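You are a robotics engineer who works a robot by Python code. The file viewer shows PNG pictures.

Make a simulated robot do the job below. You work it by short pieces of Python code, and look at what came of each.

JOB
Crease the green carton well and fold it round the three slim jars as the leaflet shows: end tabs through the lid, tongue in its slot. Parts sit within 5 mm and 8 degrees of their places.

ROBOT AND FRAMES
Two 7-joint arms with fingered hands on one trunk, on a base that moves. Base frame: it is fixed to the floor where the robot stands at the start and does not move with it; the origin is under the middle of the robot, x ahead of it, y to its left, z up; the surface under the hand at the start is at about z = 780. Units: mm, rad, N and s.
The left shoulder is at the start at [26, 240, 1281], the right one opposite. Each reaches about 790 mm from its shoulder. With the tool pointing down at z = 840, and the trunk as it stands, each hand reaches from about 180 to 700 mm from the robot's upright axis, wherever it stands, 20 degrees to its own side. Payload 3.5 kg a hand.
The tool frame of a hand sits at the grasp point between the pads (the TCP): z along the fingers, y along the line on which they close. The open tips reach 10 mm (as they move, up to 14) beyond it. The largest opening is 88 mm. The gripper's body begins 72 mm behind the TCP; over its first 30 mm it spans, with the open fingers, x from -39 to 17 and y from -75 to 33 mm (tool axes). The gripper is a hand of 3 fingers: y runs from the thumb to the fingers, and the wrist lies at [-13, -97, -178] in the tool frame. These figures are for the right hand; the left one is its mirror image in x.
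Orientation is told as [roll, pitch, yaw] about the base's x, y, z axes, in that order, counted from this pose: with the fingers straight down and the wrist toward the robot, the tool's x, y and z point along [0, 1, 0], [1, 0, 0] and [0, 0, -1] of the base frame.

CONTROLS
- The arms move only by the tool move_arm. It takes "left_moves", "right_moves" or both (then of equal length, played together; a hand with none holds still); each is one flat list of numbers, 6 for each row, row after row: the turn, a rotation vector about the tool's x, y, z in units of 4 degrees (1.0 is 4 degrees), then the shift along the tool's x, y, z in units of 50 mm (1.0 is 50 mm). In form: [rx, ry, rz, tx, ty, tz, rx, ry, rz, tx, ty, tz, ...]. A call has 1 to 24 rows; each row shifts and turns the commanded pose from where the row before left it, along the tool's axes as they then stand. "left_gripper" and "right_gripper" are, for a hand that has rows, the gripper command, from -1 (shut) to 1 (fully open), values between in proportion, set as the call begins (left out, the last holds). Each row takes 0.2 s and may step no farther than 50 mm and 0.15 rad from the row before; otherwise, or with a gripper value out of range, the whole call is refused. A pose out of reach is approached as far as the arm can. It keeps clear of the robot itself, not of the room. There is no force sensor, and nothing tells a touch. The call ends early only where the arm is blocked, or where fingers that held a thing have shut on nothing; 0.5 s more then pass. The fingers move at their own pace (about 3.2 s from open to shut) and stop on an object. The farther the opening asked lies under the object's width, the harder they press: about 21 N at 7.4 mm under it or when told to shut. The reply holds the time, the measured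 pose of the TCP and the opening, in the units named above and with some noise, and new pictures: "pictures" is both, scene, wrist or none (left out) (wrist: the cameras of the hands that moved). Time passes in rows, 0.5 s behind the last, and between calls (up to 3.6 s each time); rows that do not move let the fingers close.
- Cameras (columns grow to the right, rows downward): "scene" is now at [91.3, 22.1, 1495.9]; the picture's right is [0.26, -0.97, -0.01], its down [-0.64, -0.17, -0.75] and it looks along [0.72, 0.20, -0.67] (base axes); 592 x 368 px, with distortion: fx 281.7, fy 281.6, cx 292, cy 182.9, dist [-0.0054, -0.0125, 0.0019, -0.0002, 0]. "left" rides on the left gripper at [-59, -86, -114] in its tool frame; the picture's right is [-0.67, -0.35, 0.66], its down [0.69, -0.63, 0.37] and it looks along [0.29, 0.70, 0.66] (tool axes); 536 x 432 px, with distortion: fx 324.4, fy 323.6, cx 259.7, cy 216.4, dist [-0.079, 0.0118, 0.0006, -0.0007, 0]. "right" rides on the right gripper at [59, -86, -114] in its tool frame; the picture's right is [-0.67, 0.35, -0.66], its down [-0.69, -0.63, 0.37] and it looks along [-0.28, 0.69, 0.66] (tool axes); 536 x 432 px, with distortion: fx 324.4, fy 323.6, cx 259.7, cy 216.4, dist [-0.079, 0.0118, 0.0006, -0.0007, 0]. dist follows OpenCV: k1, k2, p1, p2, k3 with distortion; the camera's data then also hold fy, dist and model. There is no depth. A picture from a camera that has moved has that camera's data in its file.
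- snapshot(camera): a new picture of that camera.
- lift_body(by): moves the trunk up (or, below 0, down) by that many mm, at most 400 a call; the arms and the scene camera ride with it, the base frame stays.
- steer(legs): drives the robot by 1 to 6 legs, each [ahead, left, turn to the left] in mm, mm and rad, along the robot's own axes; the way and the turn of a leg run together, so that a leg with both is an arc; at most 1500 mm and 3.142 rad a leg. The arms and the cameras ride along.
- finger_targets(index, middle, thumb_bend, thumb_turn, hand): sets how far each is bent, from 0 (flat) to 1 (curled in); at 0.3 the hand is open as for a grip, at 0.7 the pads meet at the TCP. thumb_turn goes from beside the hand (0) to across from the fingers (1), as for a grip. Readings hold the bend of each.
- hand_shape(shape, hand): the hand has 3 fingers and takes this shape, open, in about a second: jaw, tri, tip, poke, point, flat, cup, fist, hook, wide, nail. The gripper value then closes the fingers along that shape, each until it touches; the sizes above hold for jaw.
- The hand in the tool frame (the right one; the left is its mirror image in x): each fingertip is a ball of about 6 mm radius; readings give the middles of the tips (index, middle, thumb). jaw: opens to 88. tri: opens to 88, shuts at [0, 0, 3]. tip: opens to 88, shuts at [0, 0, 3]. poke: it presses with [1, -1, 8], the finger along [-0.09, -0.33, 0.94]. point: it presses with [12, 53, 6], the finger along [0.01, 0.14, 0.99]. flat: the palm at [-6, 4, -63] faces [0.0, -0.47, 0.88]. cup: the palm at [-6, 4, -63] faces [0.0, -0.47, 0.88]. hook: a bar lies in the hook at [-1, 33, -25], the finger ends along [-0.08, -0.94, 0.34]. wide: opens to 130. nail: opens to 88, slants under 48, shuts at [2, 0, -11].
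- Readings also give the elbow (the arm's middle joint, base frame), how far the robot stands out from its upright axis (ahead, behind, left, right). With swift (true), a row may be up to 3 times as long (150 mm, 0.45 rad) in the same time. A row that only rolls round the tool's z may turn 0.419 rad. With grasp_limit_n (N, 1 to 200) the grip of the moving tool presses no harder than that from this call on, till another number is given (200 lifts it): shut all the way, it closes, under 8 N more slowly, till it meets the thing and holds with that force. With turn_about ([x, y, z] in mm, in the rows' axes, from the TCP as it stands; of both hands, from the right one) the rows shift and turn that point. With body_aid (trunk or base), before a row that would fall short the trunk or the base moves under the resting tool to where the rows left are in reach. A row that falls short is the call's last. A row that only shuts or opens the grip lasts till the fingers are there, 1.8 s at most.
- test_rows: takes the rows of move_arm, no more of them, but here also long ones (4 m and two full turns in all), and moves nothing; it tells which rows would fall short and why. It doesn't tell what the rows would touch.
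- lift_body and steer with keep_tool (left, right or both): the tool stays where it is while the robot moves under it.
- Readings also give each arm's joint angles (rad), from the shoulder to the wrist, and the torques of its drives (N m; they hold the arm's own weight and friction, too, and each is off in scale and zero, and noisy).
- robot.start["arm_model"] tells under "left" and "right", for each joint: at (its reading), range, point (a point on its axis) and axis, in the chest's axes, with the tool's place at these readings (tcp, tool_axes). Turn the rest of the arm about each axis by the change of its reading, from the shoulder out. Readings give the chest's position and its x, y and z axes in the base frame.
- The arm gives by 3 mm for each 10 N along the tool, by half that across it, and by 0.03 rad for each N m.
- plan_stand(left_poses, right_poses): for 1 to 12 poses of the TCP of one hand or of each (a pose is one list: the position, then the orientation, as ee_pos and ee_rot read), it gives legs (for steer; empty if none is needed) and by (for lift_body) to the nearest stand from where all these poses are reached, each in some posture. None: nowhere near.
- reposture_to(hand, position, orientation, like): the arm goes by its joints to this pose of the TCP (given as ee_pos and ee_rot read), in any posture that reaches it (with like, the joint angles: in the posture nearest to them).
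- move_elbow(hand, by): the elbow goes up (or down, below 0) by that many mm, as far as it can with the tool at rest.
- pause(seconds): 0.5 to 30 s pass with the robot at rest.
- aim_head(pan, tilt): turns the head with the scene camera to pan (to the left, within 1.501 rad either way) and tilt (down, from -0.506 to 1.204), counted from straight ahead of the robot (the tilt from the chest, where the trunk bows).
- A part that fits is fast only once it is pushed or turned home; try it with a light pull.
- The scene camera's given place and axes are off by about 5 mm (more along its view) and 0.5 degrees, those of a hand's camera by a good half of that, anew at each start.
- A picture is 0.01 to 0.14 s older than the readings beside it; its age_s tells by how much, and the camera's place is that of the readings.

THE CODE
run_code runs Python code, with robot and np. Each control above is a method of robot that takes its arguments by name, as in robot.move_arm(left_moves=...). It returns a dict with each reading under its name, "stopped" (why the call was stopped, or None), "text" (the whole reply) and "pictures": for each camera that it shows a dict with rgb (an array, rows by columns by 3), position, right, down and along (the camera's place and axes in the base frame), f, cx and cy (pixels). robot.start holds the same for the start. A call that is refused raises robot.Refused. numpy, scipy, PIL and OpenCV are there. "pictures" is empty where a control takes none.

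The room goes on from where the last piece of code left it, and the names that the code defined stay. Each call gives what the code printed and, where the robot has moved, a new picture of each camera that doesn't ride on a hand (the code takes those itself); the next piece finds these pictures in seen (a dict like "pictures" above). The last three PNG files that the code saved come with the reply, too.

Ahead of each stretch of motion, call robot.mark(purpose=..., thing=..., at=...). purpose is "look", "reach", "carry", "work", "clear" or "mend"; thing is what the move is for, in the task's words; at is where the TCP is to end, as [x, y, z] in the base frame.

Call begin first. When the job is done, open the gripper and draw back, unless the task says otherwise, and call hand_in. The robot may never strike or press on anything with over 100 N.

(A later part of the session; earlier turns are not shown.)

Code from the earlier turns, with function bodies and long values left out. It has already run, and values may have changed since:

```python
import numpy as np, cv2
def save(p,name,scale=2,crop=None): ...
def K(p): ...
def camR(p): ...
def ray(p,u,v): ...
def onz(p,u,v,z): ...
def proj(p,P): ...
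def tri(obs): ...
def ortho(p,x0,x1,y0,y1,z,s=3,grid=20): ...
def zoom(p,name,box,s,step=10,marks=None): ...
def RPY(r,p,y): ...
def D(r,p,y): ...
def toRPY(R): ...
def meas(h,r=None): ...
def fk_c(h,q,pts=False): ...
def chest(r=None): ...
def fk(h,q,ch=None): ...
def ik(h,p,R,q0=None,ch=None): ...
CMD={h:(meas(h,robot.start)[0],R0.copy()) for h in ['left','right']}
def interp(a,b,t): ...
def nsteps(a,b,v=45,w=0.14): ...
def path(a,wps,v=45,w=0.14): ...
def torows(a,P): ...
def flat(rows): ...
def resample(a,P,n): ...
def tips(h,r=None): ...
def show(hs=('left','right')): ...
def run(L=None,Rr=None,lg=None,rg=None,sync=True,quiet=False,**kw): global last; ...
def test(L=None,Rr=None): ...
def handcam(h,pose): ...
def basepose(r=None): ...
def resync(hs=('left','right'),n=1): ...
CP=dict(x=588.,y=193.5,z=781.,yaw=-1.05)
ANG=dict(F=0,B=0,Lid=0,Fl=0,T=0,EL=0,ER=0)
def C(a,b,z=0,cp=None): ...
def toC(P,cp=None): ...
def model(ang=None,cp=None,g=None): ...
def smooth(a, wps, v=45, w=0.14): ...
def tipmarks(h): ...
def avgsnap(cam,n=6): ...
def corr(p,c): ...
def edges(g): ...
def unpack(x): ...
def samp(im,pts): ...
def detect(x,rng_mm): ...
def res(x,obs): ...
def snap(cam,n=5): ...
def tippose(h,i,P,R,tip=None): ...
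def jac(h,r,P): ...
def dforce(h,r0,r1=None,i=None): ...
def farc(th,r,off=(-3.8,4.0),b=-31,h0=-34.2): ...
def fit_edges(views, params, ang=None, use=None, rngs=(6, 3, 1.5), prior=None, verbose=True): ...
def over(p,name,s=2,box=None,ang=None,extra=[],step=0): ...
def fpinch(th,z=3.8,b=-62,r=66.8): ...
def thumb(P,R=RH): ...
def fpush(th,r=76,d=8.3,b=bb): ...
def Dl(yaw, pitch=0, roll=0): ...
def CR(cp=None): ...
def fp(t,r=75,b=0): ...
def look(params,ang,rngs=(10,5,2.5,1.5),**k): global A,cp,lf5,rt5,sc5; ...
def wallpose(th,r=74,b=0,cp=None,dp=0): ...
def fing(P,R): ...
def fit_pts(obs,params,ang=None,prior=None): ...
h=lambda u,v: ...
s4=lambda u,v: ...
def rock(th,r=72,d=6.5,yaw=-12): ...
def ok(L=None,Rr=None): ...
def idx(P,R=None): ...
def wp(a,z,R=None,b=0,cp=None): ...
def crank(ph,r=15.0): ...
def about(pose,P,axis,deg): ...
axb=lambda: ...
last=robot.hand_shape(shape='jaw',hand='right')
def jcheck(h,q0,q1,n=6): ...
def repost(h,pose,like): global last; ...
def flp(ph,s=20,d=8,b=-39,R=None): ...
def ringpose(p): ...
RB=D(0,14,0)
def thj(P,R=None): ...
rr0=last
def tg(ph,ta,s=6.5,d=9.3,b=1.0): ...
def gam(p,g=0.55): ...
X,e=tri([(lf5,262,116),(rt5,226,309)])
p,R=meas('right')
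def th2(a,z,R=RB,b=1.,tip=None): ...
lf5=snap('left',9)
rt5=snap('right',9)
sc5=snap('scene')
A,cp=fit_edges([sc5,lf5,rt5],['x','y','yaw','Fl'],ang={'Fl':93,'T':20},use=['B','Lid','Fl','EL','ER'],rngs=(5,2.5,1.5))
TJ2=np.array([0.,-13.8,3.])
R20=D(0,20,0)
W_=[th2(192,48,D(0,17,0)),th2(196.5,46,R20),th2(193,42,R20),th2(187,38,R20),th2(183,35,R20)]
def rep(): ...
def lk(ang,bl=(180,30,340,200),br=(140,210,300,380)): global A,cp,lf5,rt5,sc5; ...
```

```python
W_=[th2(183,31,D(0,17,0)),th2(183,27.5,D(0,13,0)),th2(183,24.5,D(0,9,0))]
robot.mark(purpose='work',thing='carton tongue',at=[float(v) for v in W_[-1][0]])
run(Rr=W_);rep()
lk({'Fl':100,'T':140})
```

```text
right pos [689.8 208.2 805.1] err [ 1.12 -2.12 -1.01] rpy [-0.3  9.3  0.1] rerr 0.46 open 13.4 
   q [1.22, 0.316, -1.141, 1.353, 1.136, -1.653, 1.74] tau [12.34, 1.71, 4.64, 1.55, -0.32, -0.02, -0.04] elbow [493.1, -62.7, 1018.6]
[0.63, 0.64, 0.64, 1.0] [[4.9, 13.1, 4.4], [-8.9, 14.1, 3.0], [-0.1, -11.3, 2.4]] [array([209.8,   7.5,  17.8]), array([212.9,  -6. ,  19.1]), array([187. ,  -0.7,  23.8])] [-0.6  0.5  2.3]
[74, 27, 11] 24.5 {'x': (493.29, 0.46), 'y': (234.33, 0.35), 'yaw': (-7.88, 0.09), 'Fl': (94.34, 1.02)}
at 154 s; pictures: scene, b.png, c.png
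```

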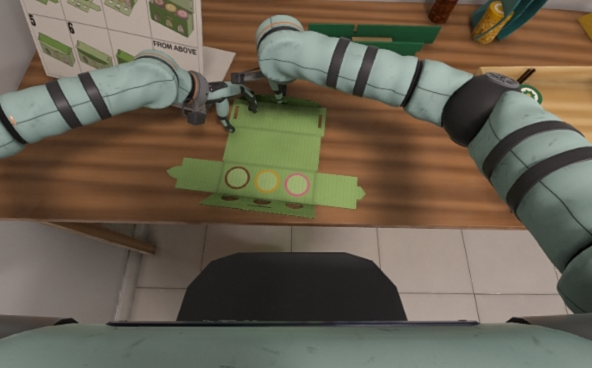

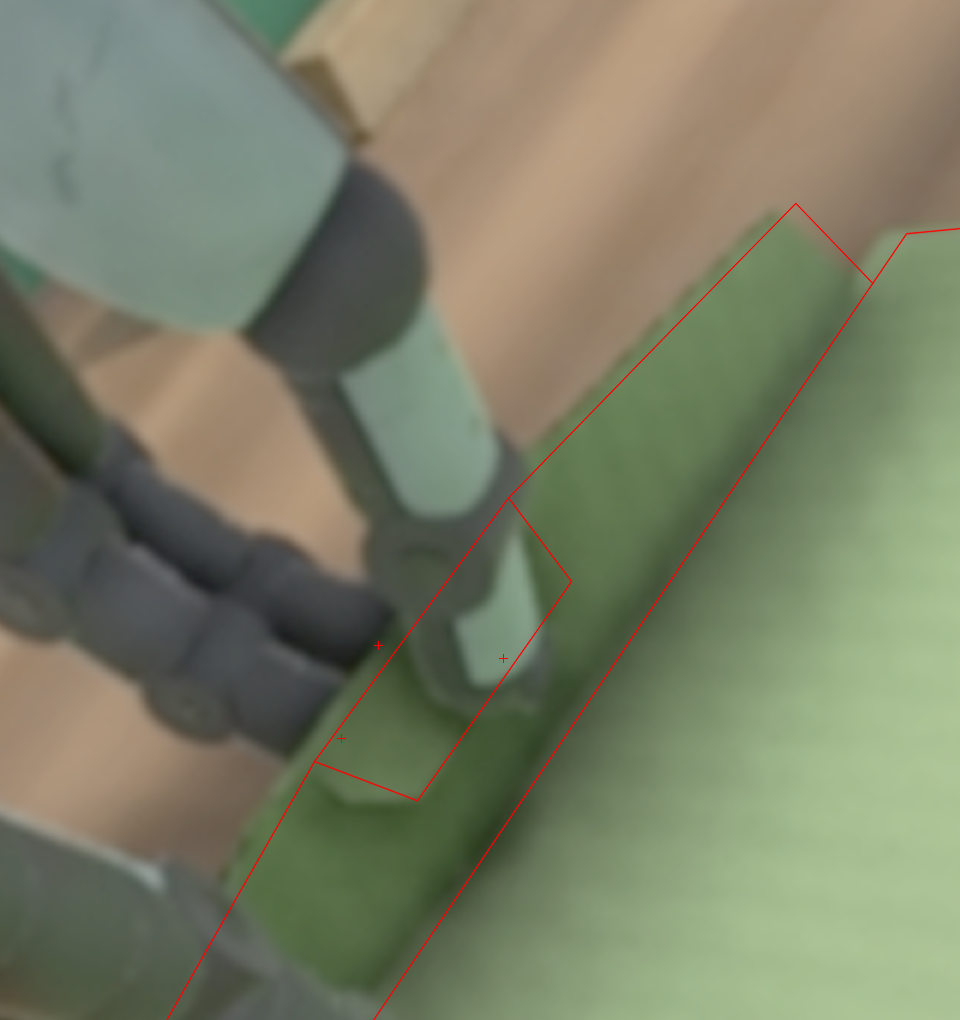

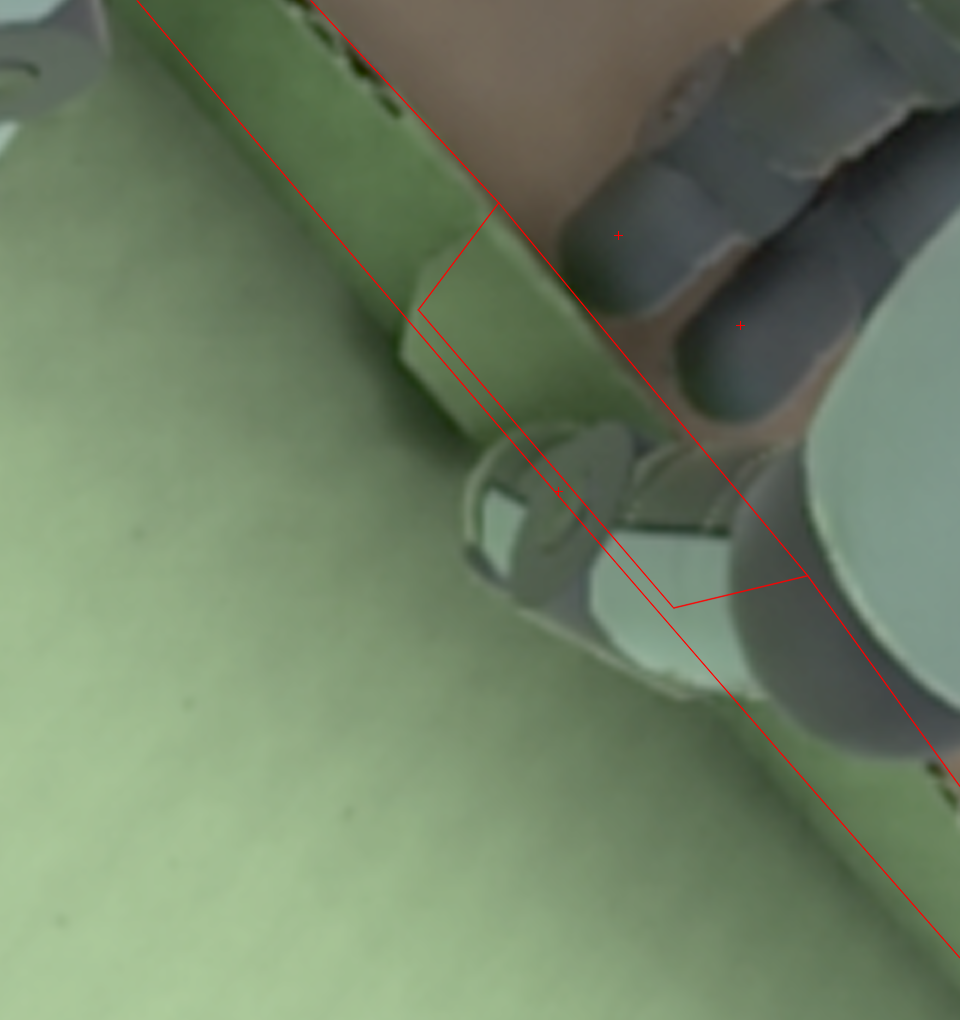

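```python
Pm=tippose('right',0,C(194.5,2,21.5),D(0,5,0),[0,0,3])
robot.mark(purpose='work',thing='carton tongue',at=[float(v) for v in Pm[0]])
run(Rr=path(CMD['right'],[Pm],v=1.2)+[Pm],rg=-1,grasp_limit_n=10);rep()
lk({'Fl':100,'T':175})
```

```text
right pos [685.9 210.2 805.5] err [-0.47  0.45  0.21] rpy [-0.1  4.9  0.1] rerr 0.19 open 5.1 
   q [1.21, 0.339, -1.185, 1.424, 1.052, -1.641, 1.812] tau [13.36, 1.36, 5.08, 1.75, -0.22, -0.04, -0.05] elbow [492.7, -67.8, 1013.7]
[0.7, 0.71, 0.64, 1.0] [[4.5, 4.2, 3.2], [-10.1, 3.7, 2.5], [0.1, -11.9, 1.4]] [array([197.5,   7.4,  21.1]), array([199.1,  -7.1,  21.9]), array([182.4,   0.9,  24.3])] [0.5 0.8 0.1]
[69, 26, 11] 25.0 {'x': (493.79, 0.48), 'y': (234.09, 0.34), 'yaw': (-7.82, 0.1), 'Fl': (104.47, 0.99)}
at 156 s; pictures: scene, b.png, c.png
```

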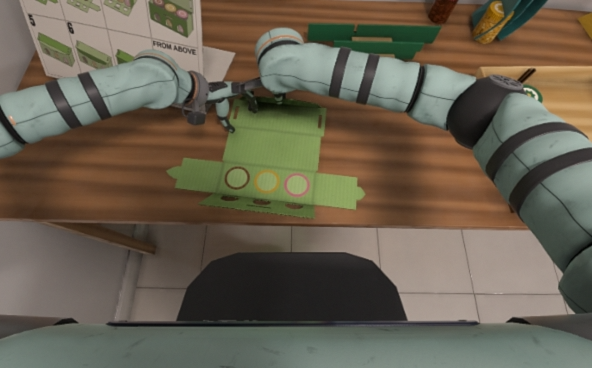

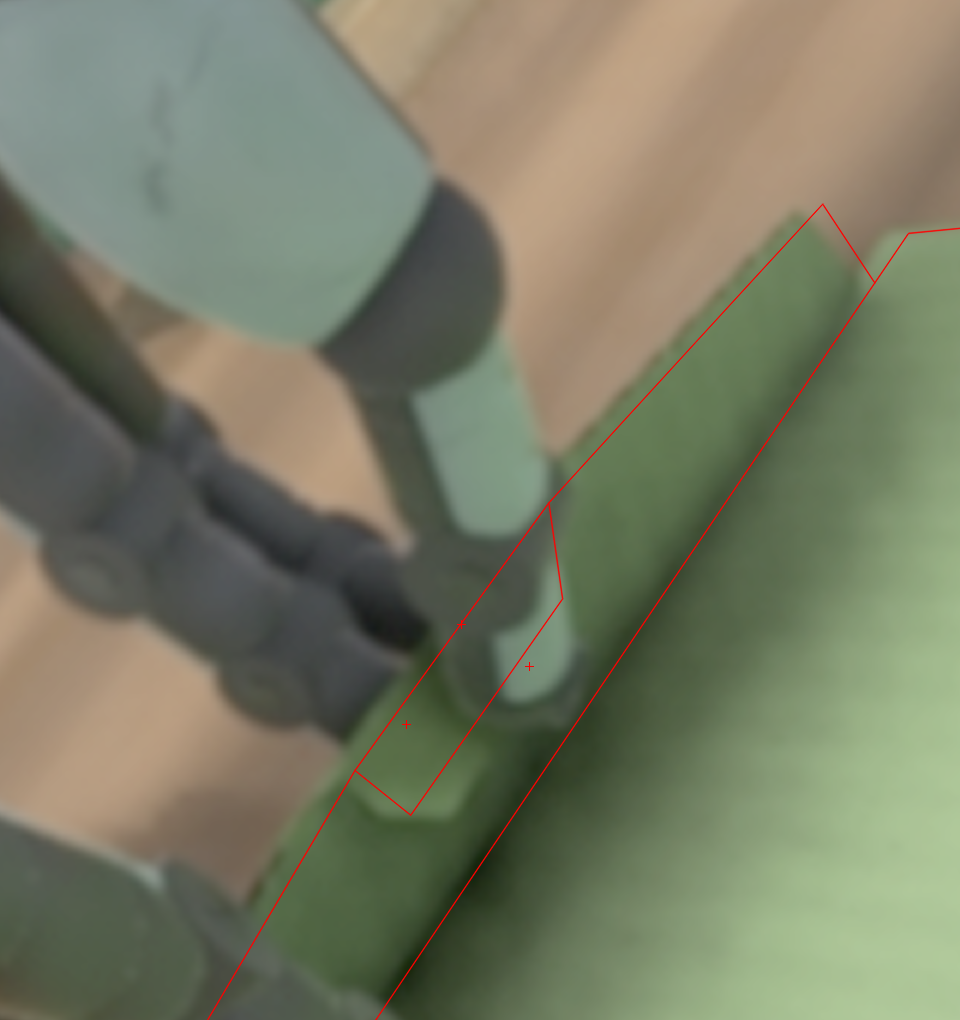

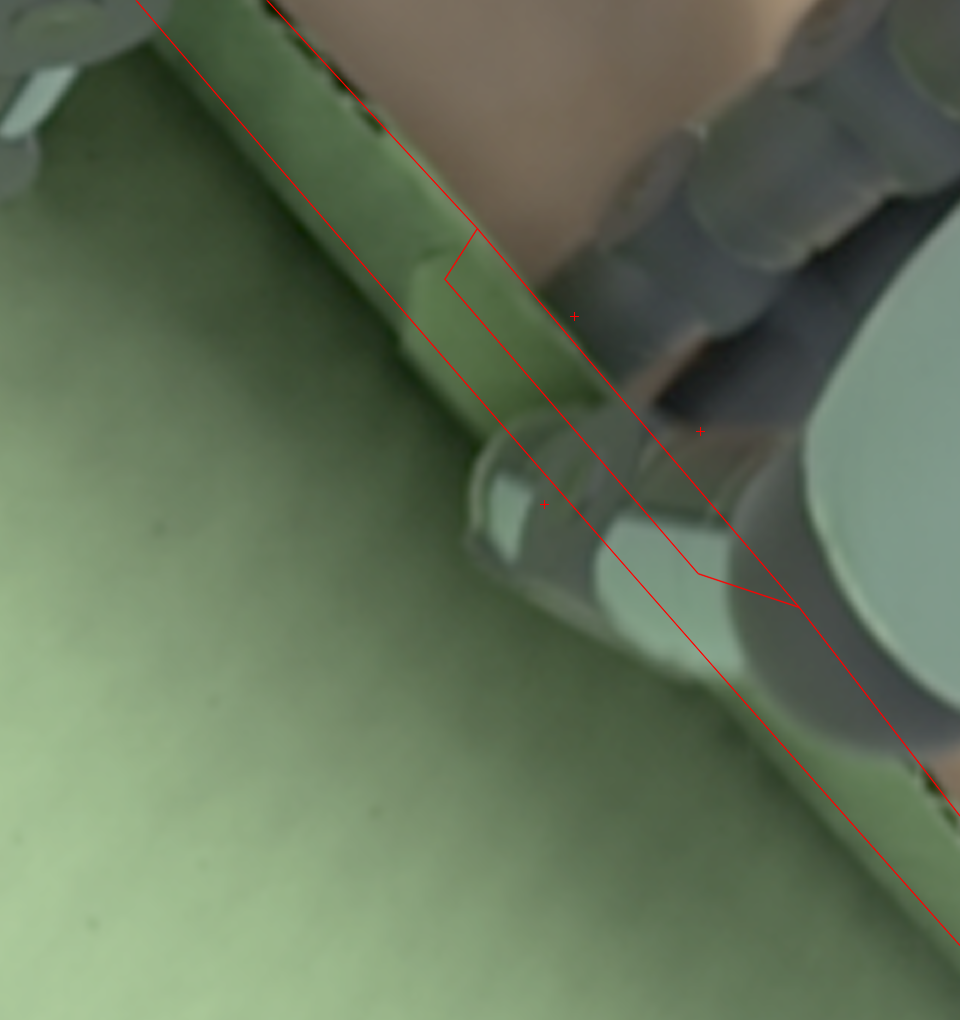

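```python
CAMR=np.array([59,-86,-114.]);CAML=np.array([-59,-86,-114.])
def intool(pose,P): return pose[1].T@(np.array(P)-pose[0])
def oftool(pose,t): return pose[0]+pose[1]@np.array(t,float)
Pm=tippose('right',0,C(197,2,16),D(0,1,0),[0,0,3])
print(intool(CMD['left'],oftool(CMD['right'],CAMR)),intool(CMD['left'],oftool(Pm,CAMR)))
```

```text
[ -75.16   -6.96 -121.52] [ -76.    -11.39 -109.77]
at 156 s; pictures: none, as the robot has not moved
```

```python
robot.mark(purpose='work',thing='carton tongue',at=[float(v) for v in Pm[0]])
run(Rr=path(CMD['right'],[Pm],v=2),grasp_limit_n=4,quiet=True);rep()
run(Rr=[Pm,Pm],rg=-1,grasp_limit_n=15,quiet=True);rep()
lk({'Fl':102,'T':175})
```

```text
[0.71, 0.71, 0.65, 1.0] [[5.4, 3.1, 2.8], [-8.7, 3.6, 1.8], [0.1, -10.8, 2.6]] [array([200.3,   8.2,  19.5]), array([202.7,  -5.7,  20.5]), array([187.2,   1.1,  20. ])] [-0.8  0.2  5.5]
[0.71, 0.72, 0.66, 1.0] [[1.5, 2.2, 3.6], [-9.0, 0.8, 2.6], [-0.1, -9.0, 2.4]] [array([200.2,   4.5,  18.7]), array([200.3,  -6. ,  19.7]), array([189.4,   1.5,  20. ])] [0.6 1.6 4.5]
[64, 26, 15] 26.1 {'x': (493.96, 0.48), 'y': (234.2, 0.34), 'yaw': (-7.86, 0.09), 'Fl': (104.47, 1.02)}
at 158 s; pictures: scene, b.png, c.png
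```

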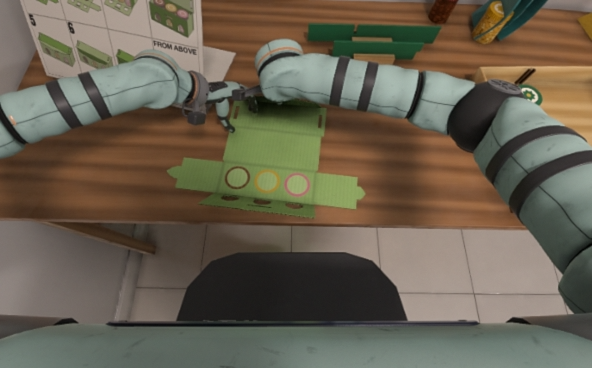

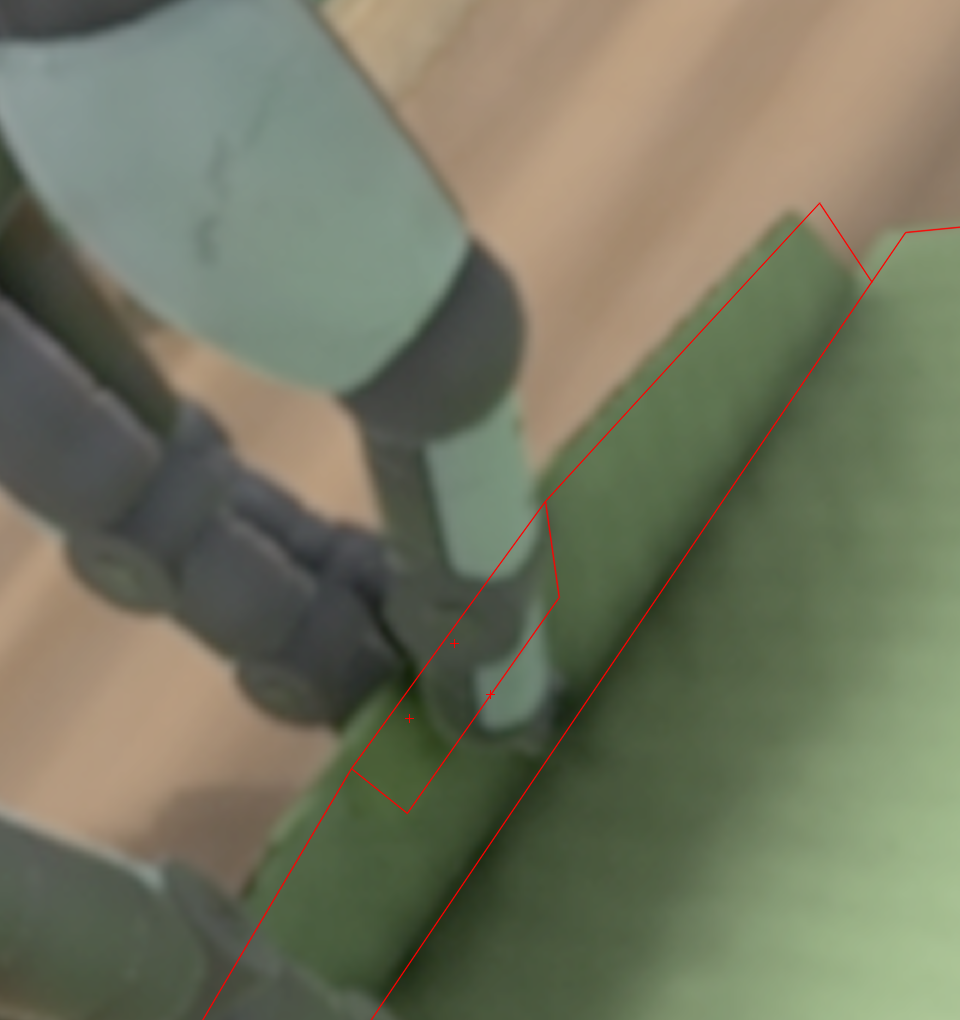

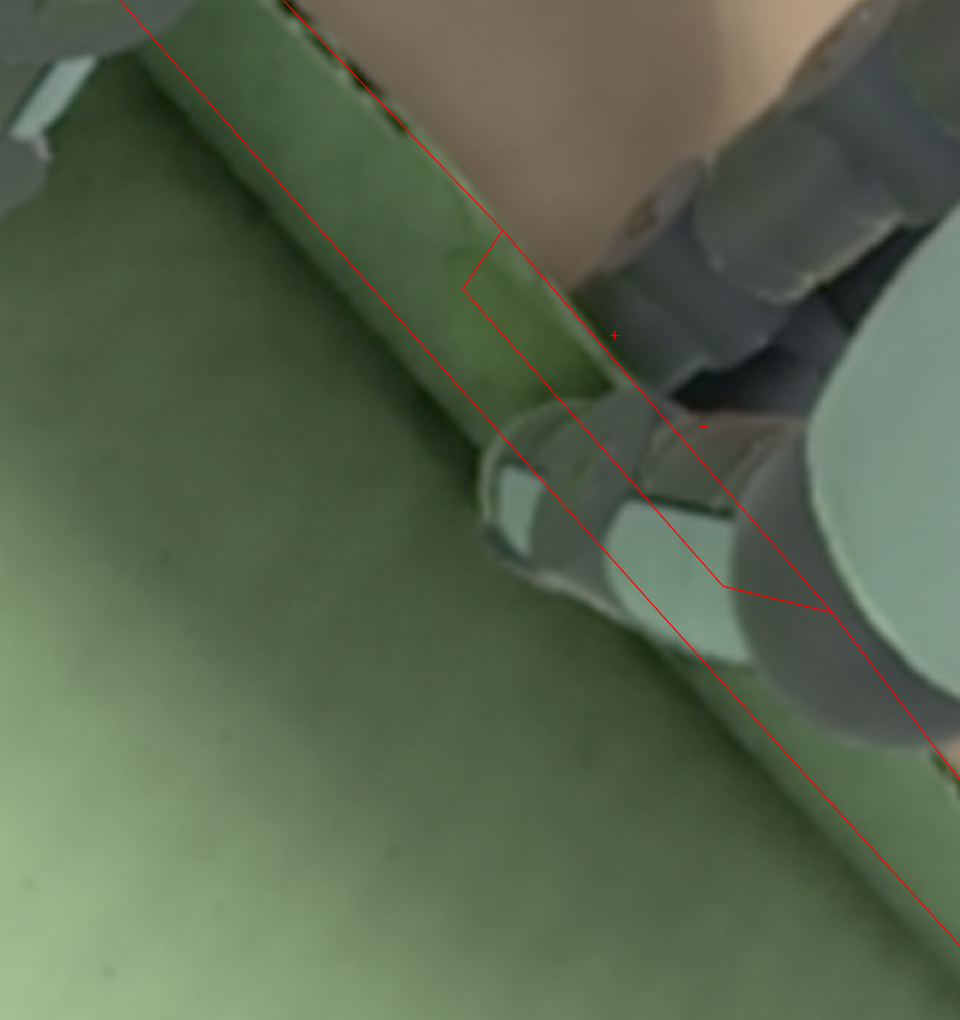

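```python
CP.update(cp);ANG.update(T=95,Fl=92)
def handsph(hn,pose,op=30):
    # rough spheres (centre, radius) of a hand, base frame
    t=op/2+6.3;k=(t-13)/37.
    S=[]
    def ch(pts):
        for (a,ra),(b,rb) in zip(pts[:-1],pts[1:]):
            n=max(2,int(np.linalg.norm(np.subtract(a,b))/7))
            for u in np.linspace(0,1,n):S.append((np.array(a)*(1-u)+np.array(b)*u,ra*(1-u)+rb*u))
    ch([((0,-t,3),6),((0,-24-27*k,-12),7),((0,-36-12*k,-36),9),((0,-35,-78),16)])
    for x0,x1 in ((5,10),(-9,-14)): ch([((x0,t,3),6),((x0*.7+x1*.3,25+29*k,-9-4*k),7),(((x0+x1)/2,34+17*k,-30-6*k),8),((x1,20,-70),10)])
    for x in (0,-20): ch([((x,16,-82),17),((x,-58,-112),20)])
    ch([((-13,-62,-128),36),((-13,-97,-178),48)]);ch([((15,-75,-125),12),((59,-86,-114),19)])
    m=np.array([-1 if hn=='left' else 1,1,1])
    return np.array([oftool(pose,c*m) for c,r in S]),np.array([r for c,r in S])
def hclear(pl,pr,ol=35,orr=10):
    a,ra=handsph('left',pl,ol);b,rb=handsph('right',pr,orr)
    return round(float((np.linalg.norm(a[:,None]-b[None],axis=2)-ra[:,None]-rb[None]).min()))
def chain(B,Lid,Fl=95):
    u=lambda d:np.array([np.cos(np.radians(d)),np.sin(np.radians(d))])
    h1=np.array([36.2,0])+87.6*u(B);h2=h1+74.6*u(B+Lid);return h1,h2,u(B+Lid),u(B+Lid+Fl)
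RLP=Dl(-42,-1,-17);MT=np.array([8.9,23.5,3.])
def pin(a,b,z,R=None): return tippose('left',1,C(a,b,z),RLP if R is None else R,MT)
print('now cmd middle',toC(oftool(CMD['left'],[8.9,31.5,3])))
PT=np.array([0,-3.8,2.8]);print('pinch',toC(oftool(meas('right'),PT)))
def lidpinch(L):
    h1,h2,u,f=chain(0,L,101);P=h2+20*f;return tippose('right',0,C(P[0],1.5,P[1]),D(0,1-L*0.8,-3*L/60),PT)
P1=[lidpinch(L) for L in (8,18,28,38,48,56,62)]
Lp=pin(72,88,3)
print([hclear(Lp,p) for p in P1],hclear(CMD['left'],CMD['right'],52))
test(L=[pin(165,66,22),pin(72,88,22),Lp,pin(22,132,22),pin(22,132,3)]);test(Rr=P1)
def lidpush(B,Lid,s,pitch,yaw=0,b=45,t=38,d=8.5):
    h1,h2,u,f=chain(B,Lid);P=h1+s*u+d*np.array([u[1],-u[0]]);return tippose('right',0,C(P[0],b,P[1]),Dl(yaw,pitch,0),[-2,t,3])
P2=[lidpush(0,24,72,25,-8),lidpush(15,38,68,22,-8),lidpush(35,40,62,15,-8),lidpush(60,40,55,10,-5),lidpush(85,38,50,10,0),lidpush(110,38,47,15,10),lidpush(130,38,45,22,20),lidpush(145,36,45,28,25)]
for p in P2: print(p[0].round(),oftool(p,[-13,-97,-178]).round(),oftool(p,CAMR).round(),toC(oftool(p,[0,-38,3])).round(),hclear(pin(22,132,3),p,35,62))
test(Rr=P1+P2)
```

```text
now cmd middle [169.27  63.95   2.56]
pinch [193.7    2.31  19.56]
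[44, 41, 41, 43, 48, 54, 56] 39
every row is in reach
left fingertips at the last pose, as now bent (base frame): [[529.0, 346.0, 787.0], [539.0, 355.0, 783.0], [484.0, 393.0, 785.0]]
every row is in reach
right fingertips at the last pose, as now bent (base frame): [[636.0, 218.0, 856.0], [634.0, 207.0, 856.0], [628.0, 217.0, 849.0]]
[659. 259. 821.] [ 644.  248. 1023.] [637. 322. 961.] [124.  47.  54.] 105
[634. 262. 870.] [ 609.  253. 1071.] [ 605.  326. 1008.] [ 98.  47. 100.] 101
[596. 268. 901.] [ 547.  261. 1099.] [ 551.  334. 1034.] [ 59.  47. 128.] 94
[542. 273. 922.] [ 476.  266. 1114.] [ 482.  338. 1049.] [  4.  43. 145.] 98
[487. 278. 924.] [ 422.  265. 1116.] [ 422.  337. 1051.] [-51.  37. 147.] 86
[436. 278. 908.] [ 391.  257. 1105.] [ 373.  327. 1040.] [-100.   24.  134.] 87
[406. 278. 883.] [ 388.  257. 1084.] [ 351.  320. 1021.] [-126.   14.  113.] 84
[390. 278. 859.] [ 394.  265. 1062.] [ 345.  322. 1000.] [-138.   10.   94.] 76
every row is in reach
right fingertips at the last pose, as now bent (base frame): [[389.0, 280.0, 855.0], [394.0, 270.0, 857.0], [382.0, 274.0, 861.0]]
at 158 s; pictures: scene
```

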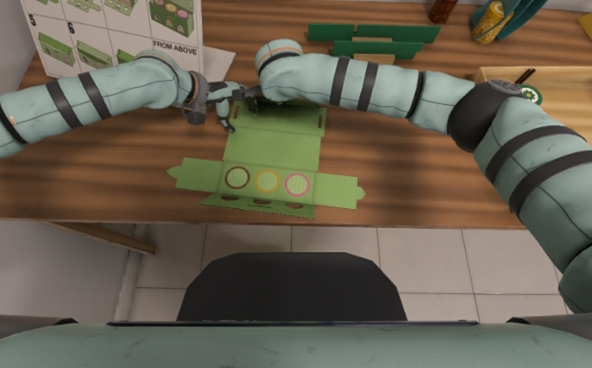

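```python
robot.mark(purpose='reach',thing='carton back wall',at=[float(v) for v in Lp[0]])
up=(CMD['left'][0]+[-4,2,16],RLP)
run(Rr=[lidpinch(0)],L=[up],grasp_limit_n=7,quiet=True)
rl1=last
run(L=smooth(CMD['left'],[pin(120,78,24),pin(76,87,20),pin(72,88,12)],v=30)+[pin(72,88,6),pin(72,88,2.5)],lg=-0.2,grasp_limit_n=200)
print([toC(t).round(1) for t in tips('left')],dforce('left',rl1,i=1));rep()
look(['x','y','yaw','Fl'],{'Fl':100},rngs=(5,2.5,1.5),use=['B','Lid','Fl','EL','ER'])
over(sc5,'a.png',3,(130,40,400,240),ang=A,extra=tipmarks('left')+tipmarks('right'));
```

```text
left pos [554.1 319.3 792.9] err [-0.53 -2.22  4.52] rpy [-16.8  -1.9 -41.8] rerr 0.95 open 34.6 
   q [0.766, 1.148, -1.107, 2.058, 1.213, -0.674, 0.653] tau [4.94, 8.51, -0.67, -0.3, 0.14, -1.41, -0.19] elbow [374.9, 669.9, 1043.9]
[array([65.4, 73.6, 11.5]), array([71.5, 85.7,  8. ]), array([ 29. , 104.2,   8.1])] [ 1.77 -0.84 13.24]
[0.69, 0.72, 0.67, 1.0] [[4.2, 2.4, 4.3], [-8.9, 2.3, 1.8], [-0.1, -8.4, 2.1]] [array([200. ,   5.5,  18.6]), array([201.7,  -7.5,  21.2]), array([189.9,  -0.2,  21.1])] [0.7 1.5 2. ]
[64, 38, 18] 31.3 {'x': (489.45, 0.34), 'y': (227.47, 0.35), 'yaw': (-6.0, 0.07), 'Fl': (91.12, 0.94)}
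t 160.8
at 161 s; pictures: scene, a.png
```

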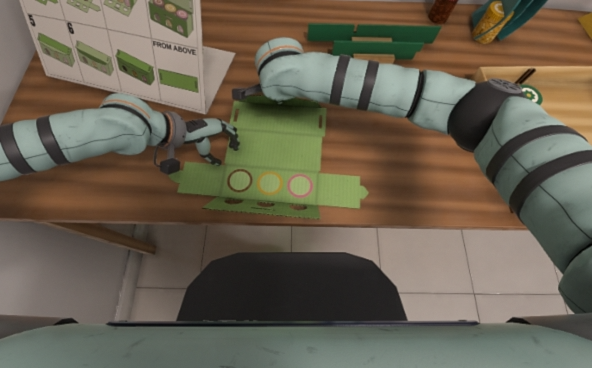

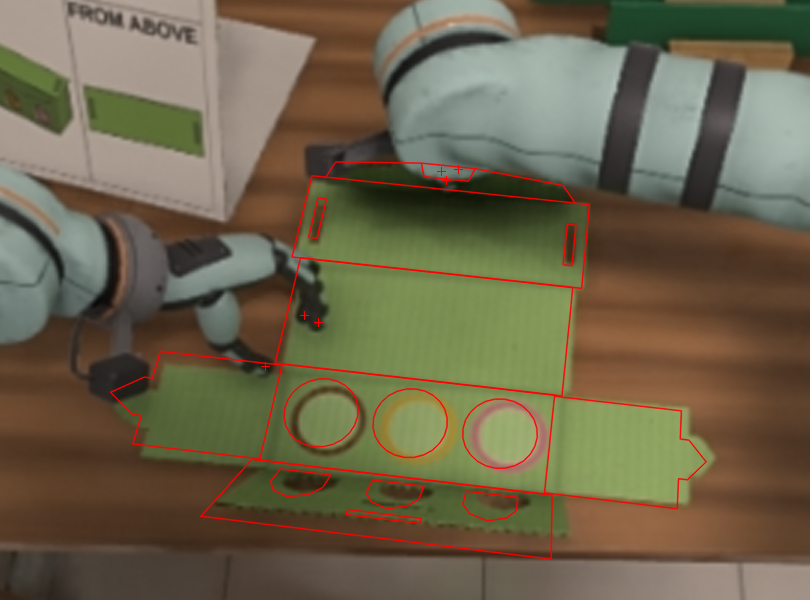

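```python
CP.update(ringpose(sc5));print(CP)
A,cp=fit_edges([sc5,lf5,rt5],['x','y','yaw','Fl'],ang={'Fl':92},rngs=(8,5,2.5,1.5),use=['B','Lid','Fl','EL','ER']);CP.update(cp)
for f0 in (48,54,60): fit_edges([sc5,lf5,rt5],['F'],ang={'F':f0},rngs=(8,5,2.5,1.5),use=['F'])
print([toC(t).round(1) for t in tips('left')],toC(oftool(meas('right'),PT)))
over(sc5,'a.png',3,(130,40,400,240),ang=dict(A,F=56),extra=tipmarks('left')+tipmarks('right'));
over(lf5,'b.png',2,ang=dict(A,F=56),extra=tipmarks('left')+tipmarks('right'));
```

```text
{'x': np.float64(489.7180777452847), 'y': np.float64(228.34494392878327), 'z': 780.8015470570243, 'yaw': -6.0, 'pitch': 0, 'roll': 0}
[64, 37, 18] 31.8 {'x': (489.46, 0.34), 'y': (227.5, 0.35), 'yaw': (-6.01, 0.07), 'Fl': (91.18, 0.94)}
[31, 2, 0] 3.5 {'F': (58.19, 0.47)}
[31, 2, 0] 3.1 {'F': (58.14, 0.47)}
[31, 2, 0] 3.4 {'F': (58.16, 0.48)}
[array([71.5, 78.6, 11.5]), array([78. , 90.5,  8. ]), array([ 36.1, 110.4,   8.1])] [198.14   1.36  20.27]
at 161 s; pictures: a.png, b.png
```

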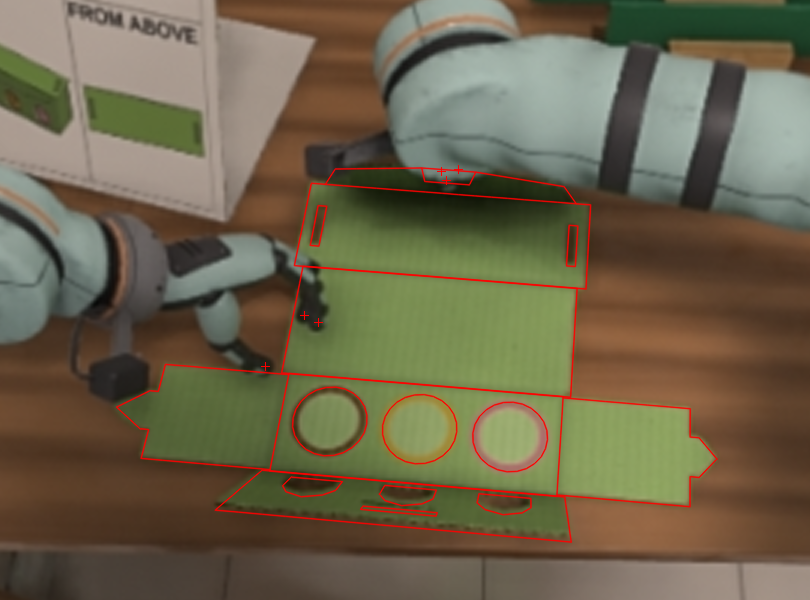

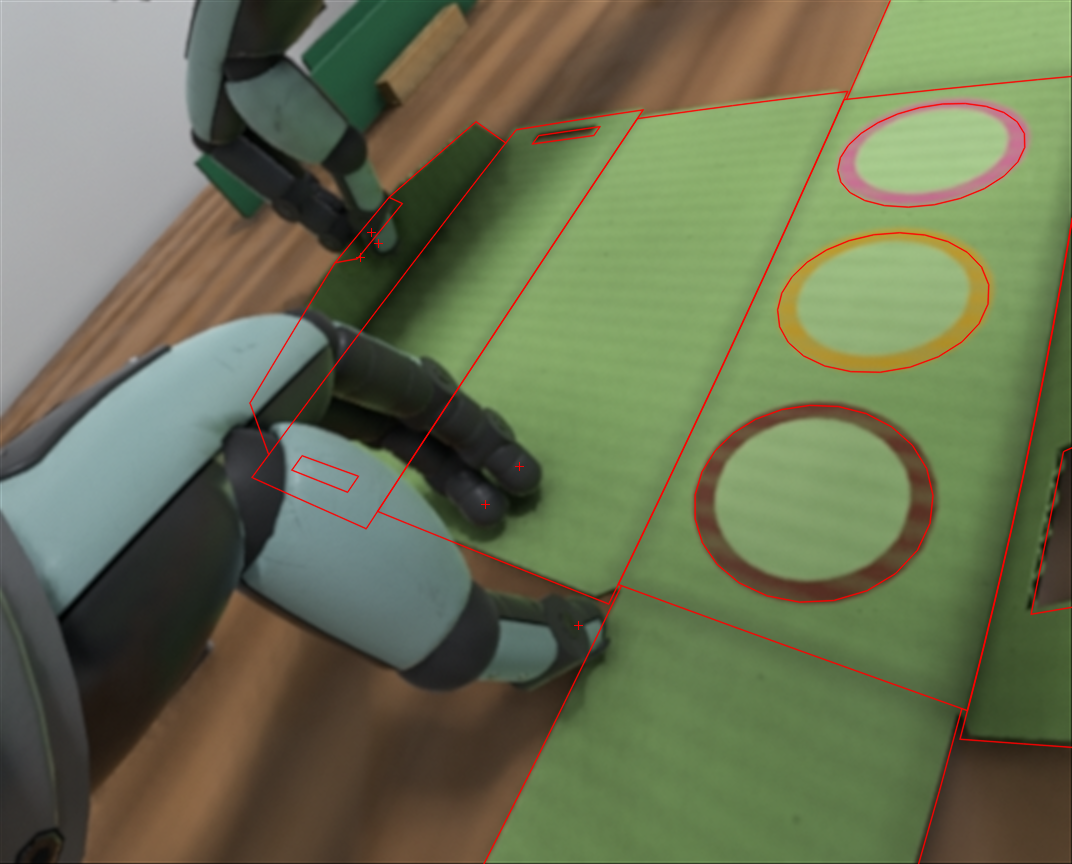

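```python
ANG.update(F=58,Fl=91)
def lidpinch(L):
    h1,h2,u,f=chain(0,L,93+3*L/60);P=h2+19.5*f;return tippose('right',0,C(P[0],1.5,P[1]),D(0,1-L*0.86,-4*min(1,L/40)),PT)
P1=[lidpinch(L) for L in np.linspace(6,63,9)]
print([hclear(CMD['left'],p) for p in P1]);ok(Rr=P1)
robot.mark(purpose='work',thing='carton lid',at=[float(v) for v in P1[-1][0]])
run(Rr=P1);rep()
def view(params,ang,use=None,rngs=(8,5,2.5,1.5),box=(130,30,430,250),prior=None,imgs='sl'):
    look(params,ang,rngs=rngs,use=use,prior=prior)
    old=dict(CP);CP.update(cp);ex=tipmarks('left')+tipmarks('right')
    if 's' in imgs:over(sc5,'a.png',3,box,ang=A,extra=ex)
    if 'l' in imgs:over(gam(lf5,.8),'b.png',2,ang=A,extra=ex)
    if 'r' in imgs:over(gam(rt5,.8),'c.png',2,ang=A,extra=ex)
    CP.update(old)
view(['x','y','yaw','Lid','Fl','F'],{'Lid':63,'Fl':93})
```

```text
[45, 41, 39, 39, 40, 43, 48, 55, 59]
right pos [627.6 214.2 858.5] err [-0.73 -0.18 -0.43] rpy [  0.5 -53.2  -4.4] rerr 0.28 open 0.0 
   q [0.977, 0.265, -1.515, 1.724, 0.047, -2.217, 2.492] tau [8.7, -1.57, 3.8, 2.87, -0.17, 0.07, -0.03] elbow [443.8, -65.6, 942.4]
[0.7, 0.72, 0.66, 1.0] [[5.5, 1.3, 3.4], [-8.7, 1.1, 1.2], [-0.2, -10.4, 2.0]] [array([142.1,   6.9,  76.7]), array([140.7,  -7.4,  77.8]), array([134.2,   0.9,  68.2])] [ 8.5  0.7 -1.1]
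[85, 39, 3] 20.1 {'x': (489.33, 0.39), 'y': (228.18, 0.37), 'yaw': (-6.54, 0.08), 'Lid': (61.54, 0.64), 'Fl': (96.53, 0.61), 'F': (50.7, 0.32)}
t 163.1
at 163 s; pictures: scene, a.png, b.png
```

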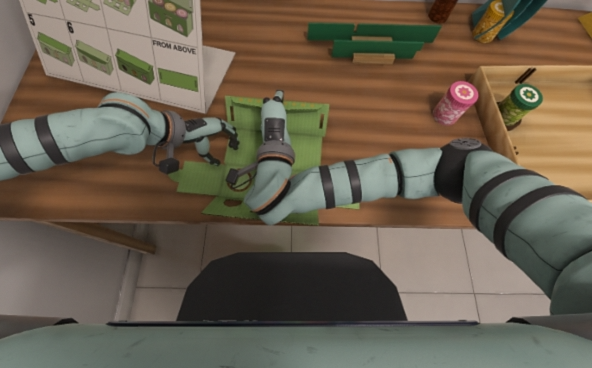

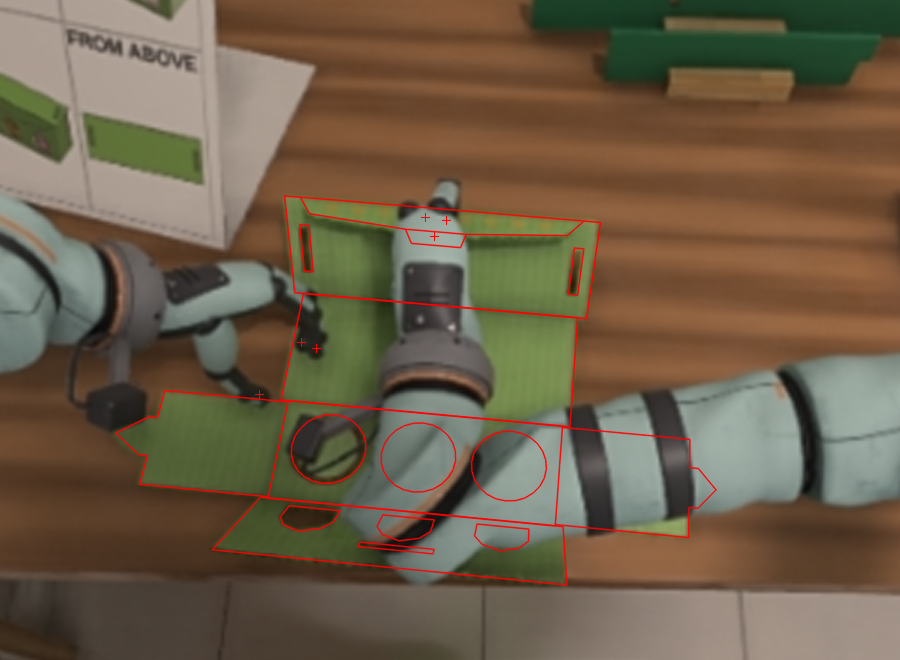

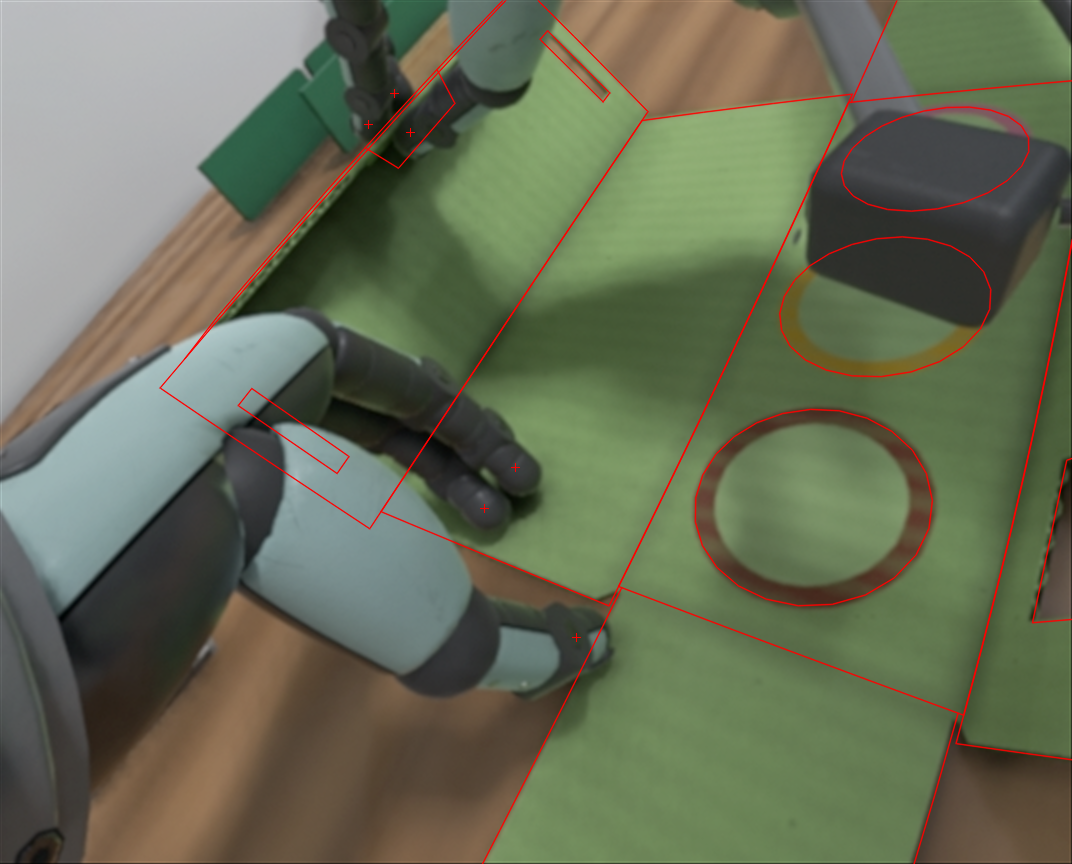

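```python
CP.update(cp)
def fg(a,z,pitch,yaw=-6,b=45,t=38): return tippose('right',0,C(a,b,z),Dl(yaw,pitch,0),[-2,t,3])
w1=path(CMD['right'],[lidpinch(60)])+path(lidpinch(60),[lidpinch(54),lidpinch(46),(lidpinch(42)[0]+[-3,0,4],D(0,-31,-4))])
w2=smooth(w1[-1],[fg(200,72,-8,b=15),fg(212,50,12,b=35),fg(210,30,25)])
ok(Rr=w1+w2)
robot.mark(purpose='reach',thing='carton lid and back wall',at=[float(v) for v in w2[-1][0]])
run(Rr=w1,rg=0.42,grasp_limit_n=200,quiet=True)
l2=smooth(CMD['left'],[(CMD['left'][0]+[-2,2,18],RLP),pin(45,115,23),pin(23,132,17)],v=22)+[pin(22,133,8),pin(22,133,2)]
run(L=l2,Rr=w2)
print([toC(t).round(1) for t in tips('left')],dforce('left',rl1,i=1));rep()
view(['x','y','yaw','Lid','Fl','F'],{'Lid':24,'Fl':92,'F':56},imgs='slr')
```

```text
left pos [503.  366.7 792.6] err [-0.64 -1.1   4.72] rpy [-16.8  -1.4 -41.6] rerr 0.51 open 36.6 
   q [0.623, 1.346, -1.089, 2.208, 1.157, -0.552, 0.604] tau [3.1, 8.12, -0.75, -0.63, -0.04, -1.27, -0.22] elbow [323.5, 702.2, 1075.5]
right pos [671.5 255.  827.6] err [ 1.19  0.56 -1.98] rpy [-0.2 25.2 -6.2] rerr 0.33 open 63.7 
   q [1.25, 0.066, -0.862, 1.042, 1.326, -1.943, 1.735] tau [13.43, 1.5, 4.06, 3.33, -0.15, 0.1, -0.07] elbow [483.1, 12.6, 1018.4]
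[array([ 14.9, 119.9,  11. ]), array([ 21.6, 132. ,   7.5]), array([-22.2, 152.2,  10. ])] [-0.75  2.23 16.88]
[0.41, 0.41, 0.41, 0.99] [[4.3, 38.1, 3.0], [-10.4, 37.7, 4.8], [0.1, -37.8, 2.8]] [array([211.1,  51.8,  27.8]), array([210.1,  37.1,  26.4]), array([142.5,  47.3,  60.4])] [1.  0.1 0. ]
[141, 77, 15] 39.4 {'x': (489.7, 0.35), 'y': (227.98, 0.31), 'yaw': (-6.55, 0.06), 'Lid': (25.48, 0.37), 'Fl': (87.99, 0.97), 'F': (50.84, 0.14)}
t 167.0
at 167 s; pictures: scene, a.png, b.png, c.png
```

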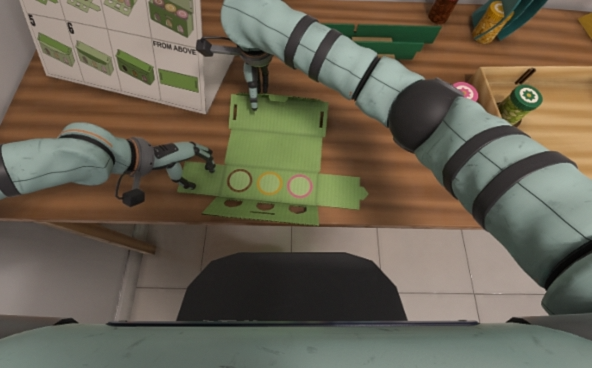

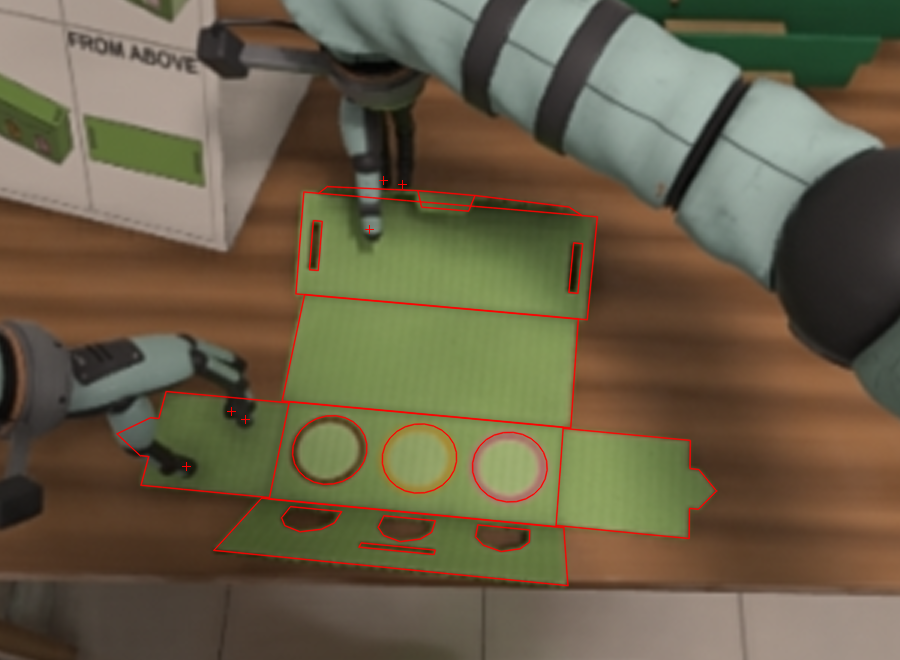

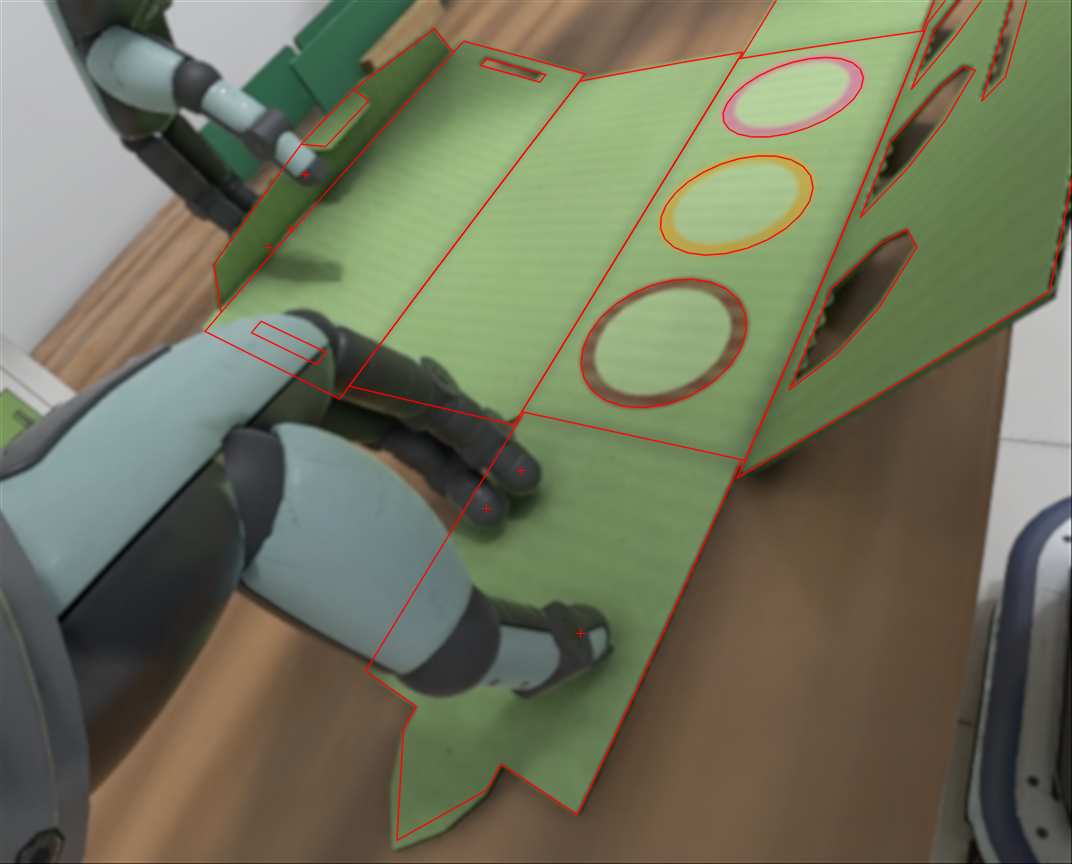

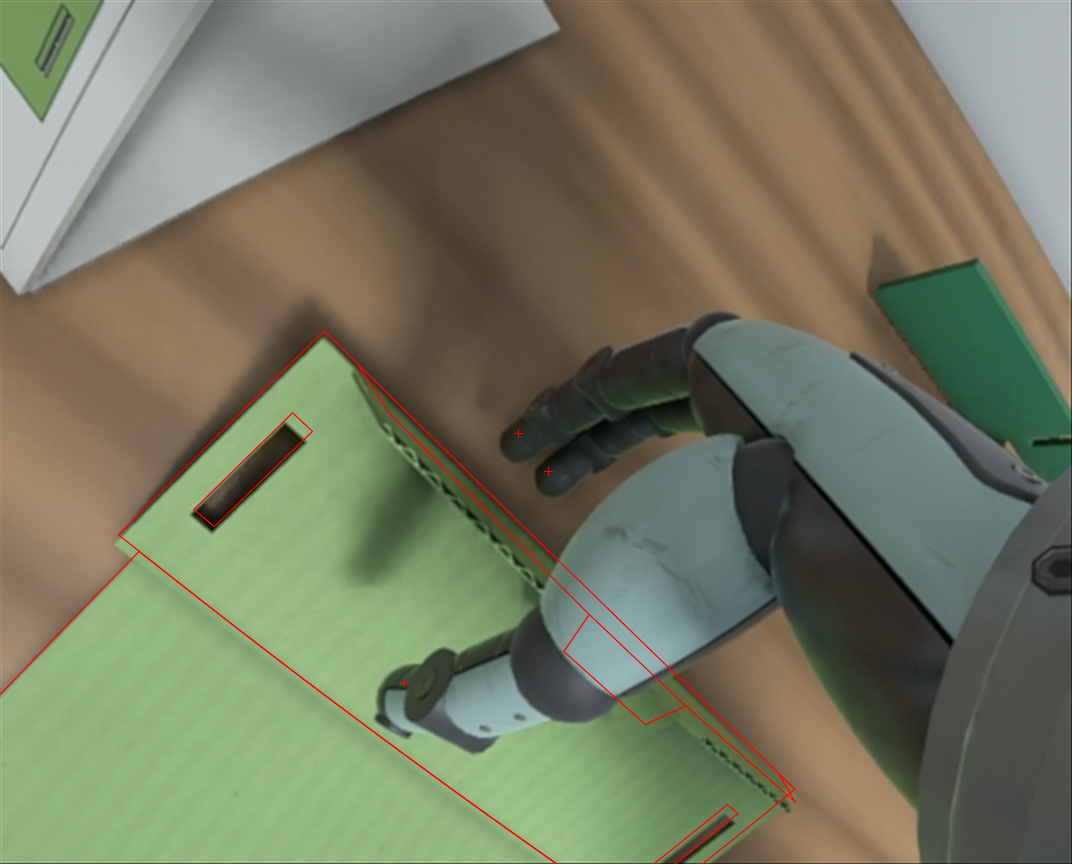

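```python
CP.update(cp);ANG.update(F=51,Lid=25.5,Fl=90)
P2=smooth(CMD['right'],[lidpush(0,25,70,26,-6),lidpush(8,36,68,25,-6),lidpush(20,40,66,22,-6),lidpush(38,40,62,16,-6),lidpush(60,40,56,10,-5),lidpush(82,39,51,10,0),lidpush(100,38,48,13,6)],v=20)
ok(Rr=P2);print(len(P2))
robot.mark(purpose='work',thing='carton back wall',at=[float(v) for v in P2[-1][0]])
run(Rr=P2);rep()
view(['x','y','yaw','B','Lid','Fl','F'],{'B':100,'Lid':38},imgs='slr',prior=dict(x=2,y=2,yaw=1))
```

```text
14
right pos [447.4 271.4 916.3] err [-2.14 -0.5  -0.68] rpy [-0.  12.9  6.2] rerr 0.27 open 63.6 
   q [1.517, 0.229, -1.304, 2.072, 1.815, -2.292, 2.77] tau [9.77, 2.04, 5.67, 0.66, -0.1, -0.02, -0.02] elbow [518.1, -7.5, 1094.0]
[0.42, 0.41, 0.41, 0.99] [[4.3, 38.1, 3.0], [-10.4, 37.7, 4.8], [0.1, -37.8, 2.8]] [array([-12.4,  50.6, 124.1]), array([ -9.9,  36.1, 122.4]), array([-83.5,  30.1, 141.2])] [-0.2  1.   2.3]
[93, 61, 74] 58.6 {'x': (489.55, 0.33), 'y': (227.97, 0.31), 'yaw': (-6.63, 0.06), 'B': (90.51, 0.28), 'Lid': (59.12, 0.7), 'Fl': (91.19, 2.42), 'F': (50.87, 0.12)}
t 170.3
at 170 s; pictures: scene, a.png, b.png, c.png
```

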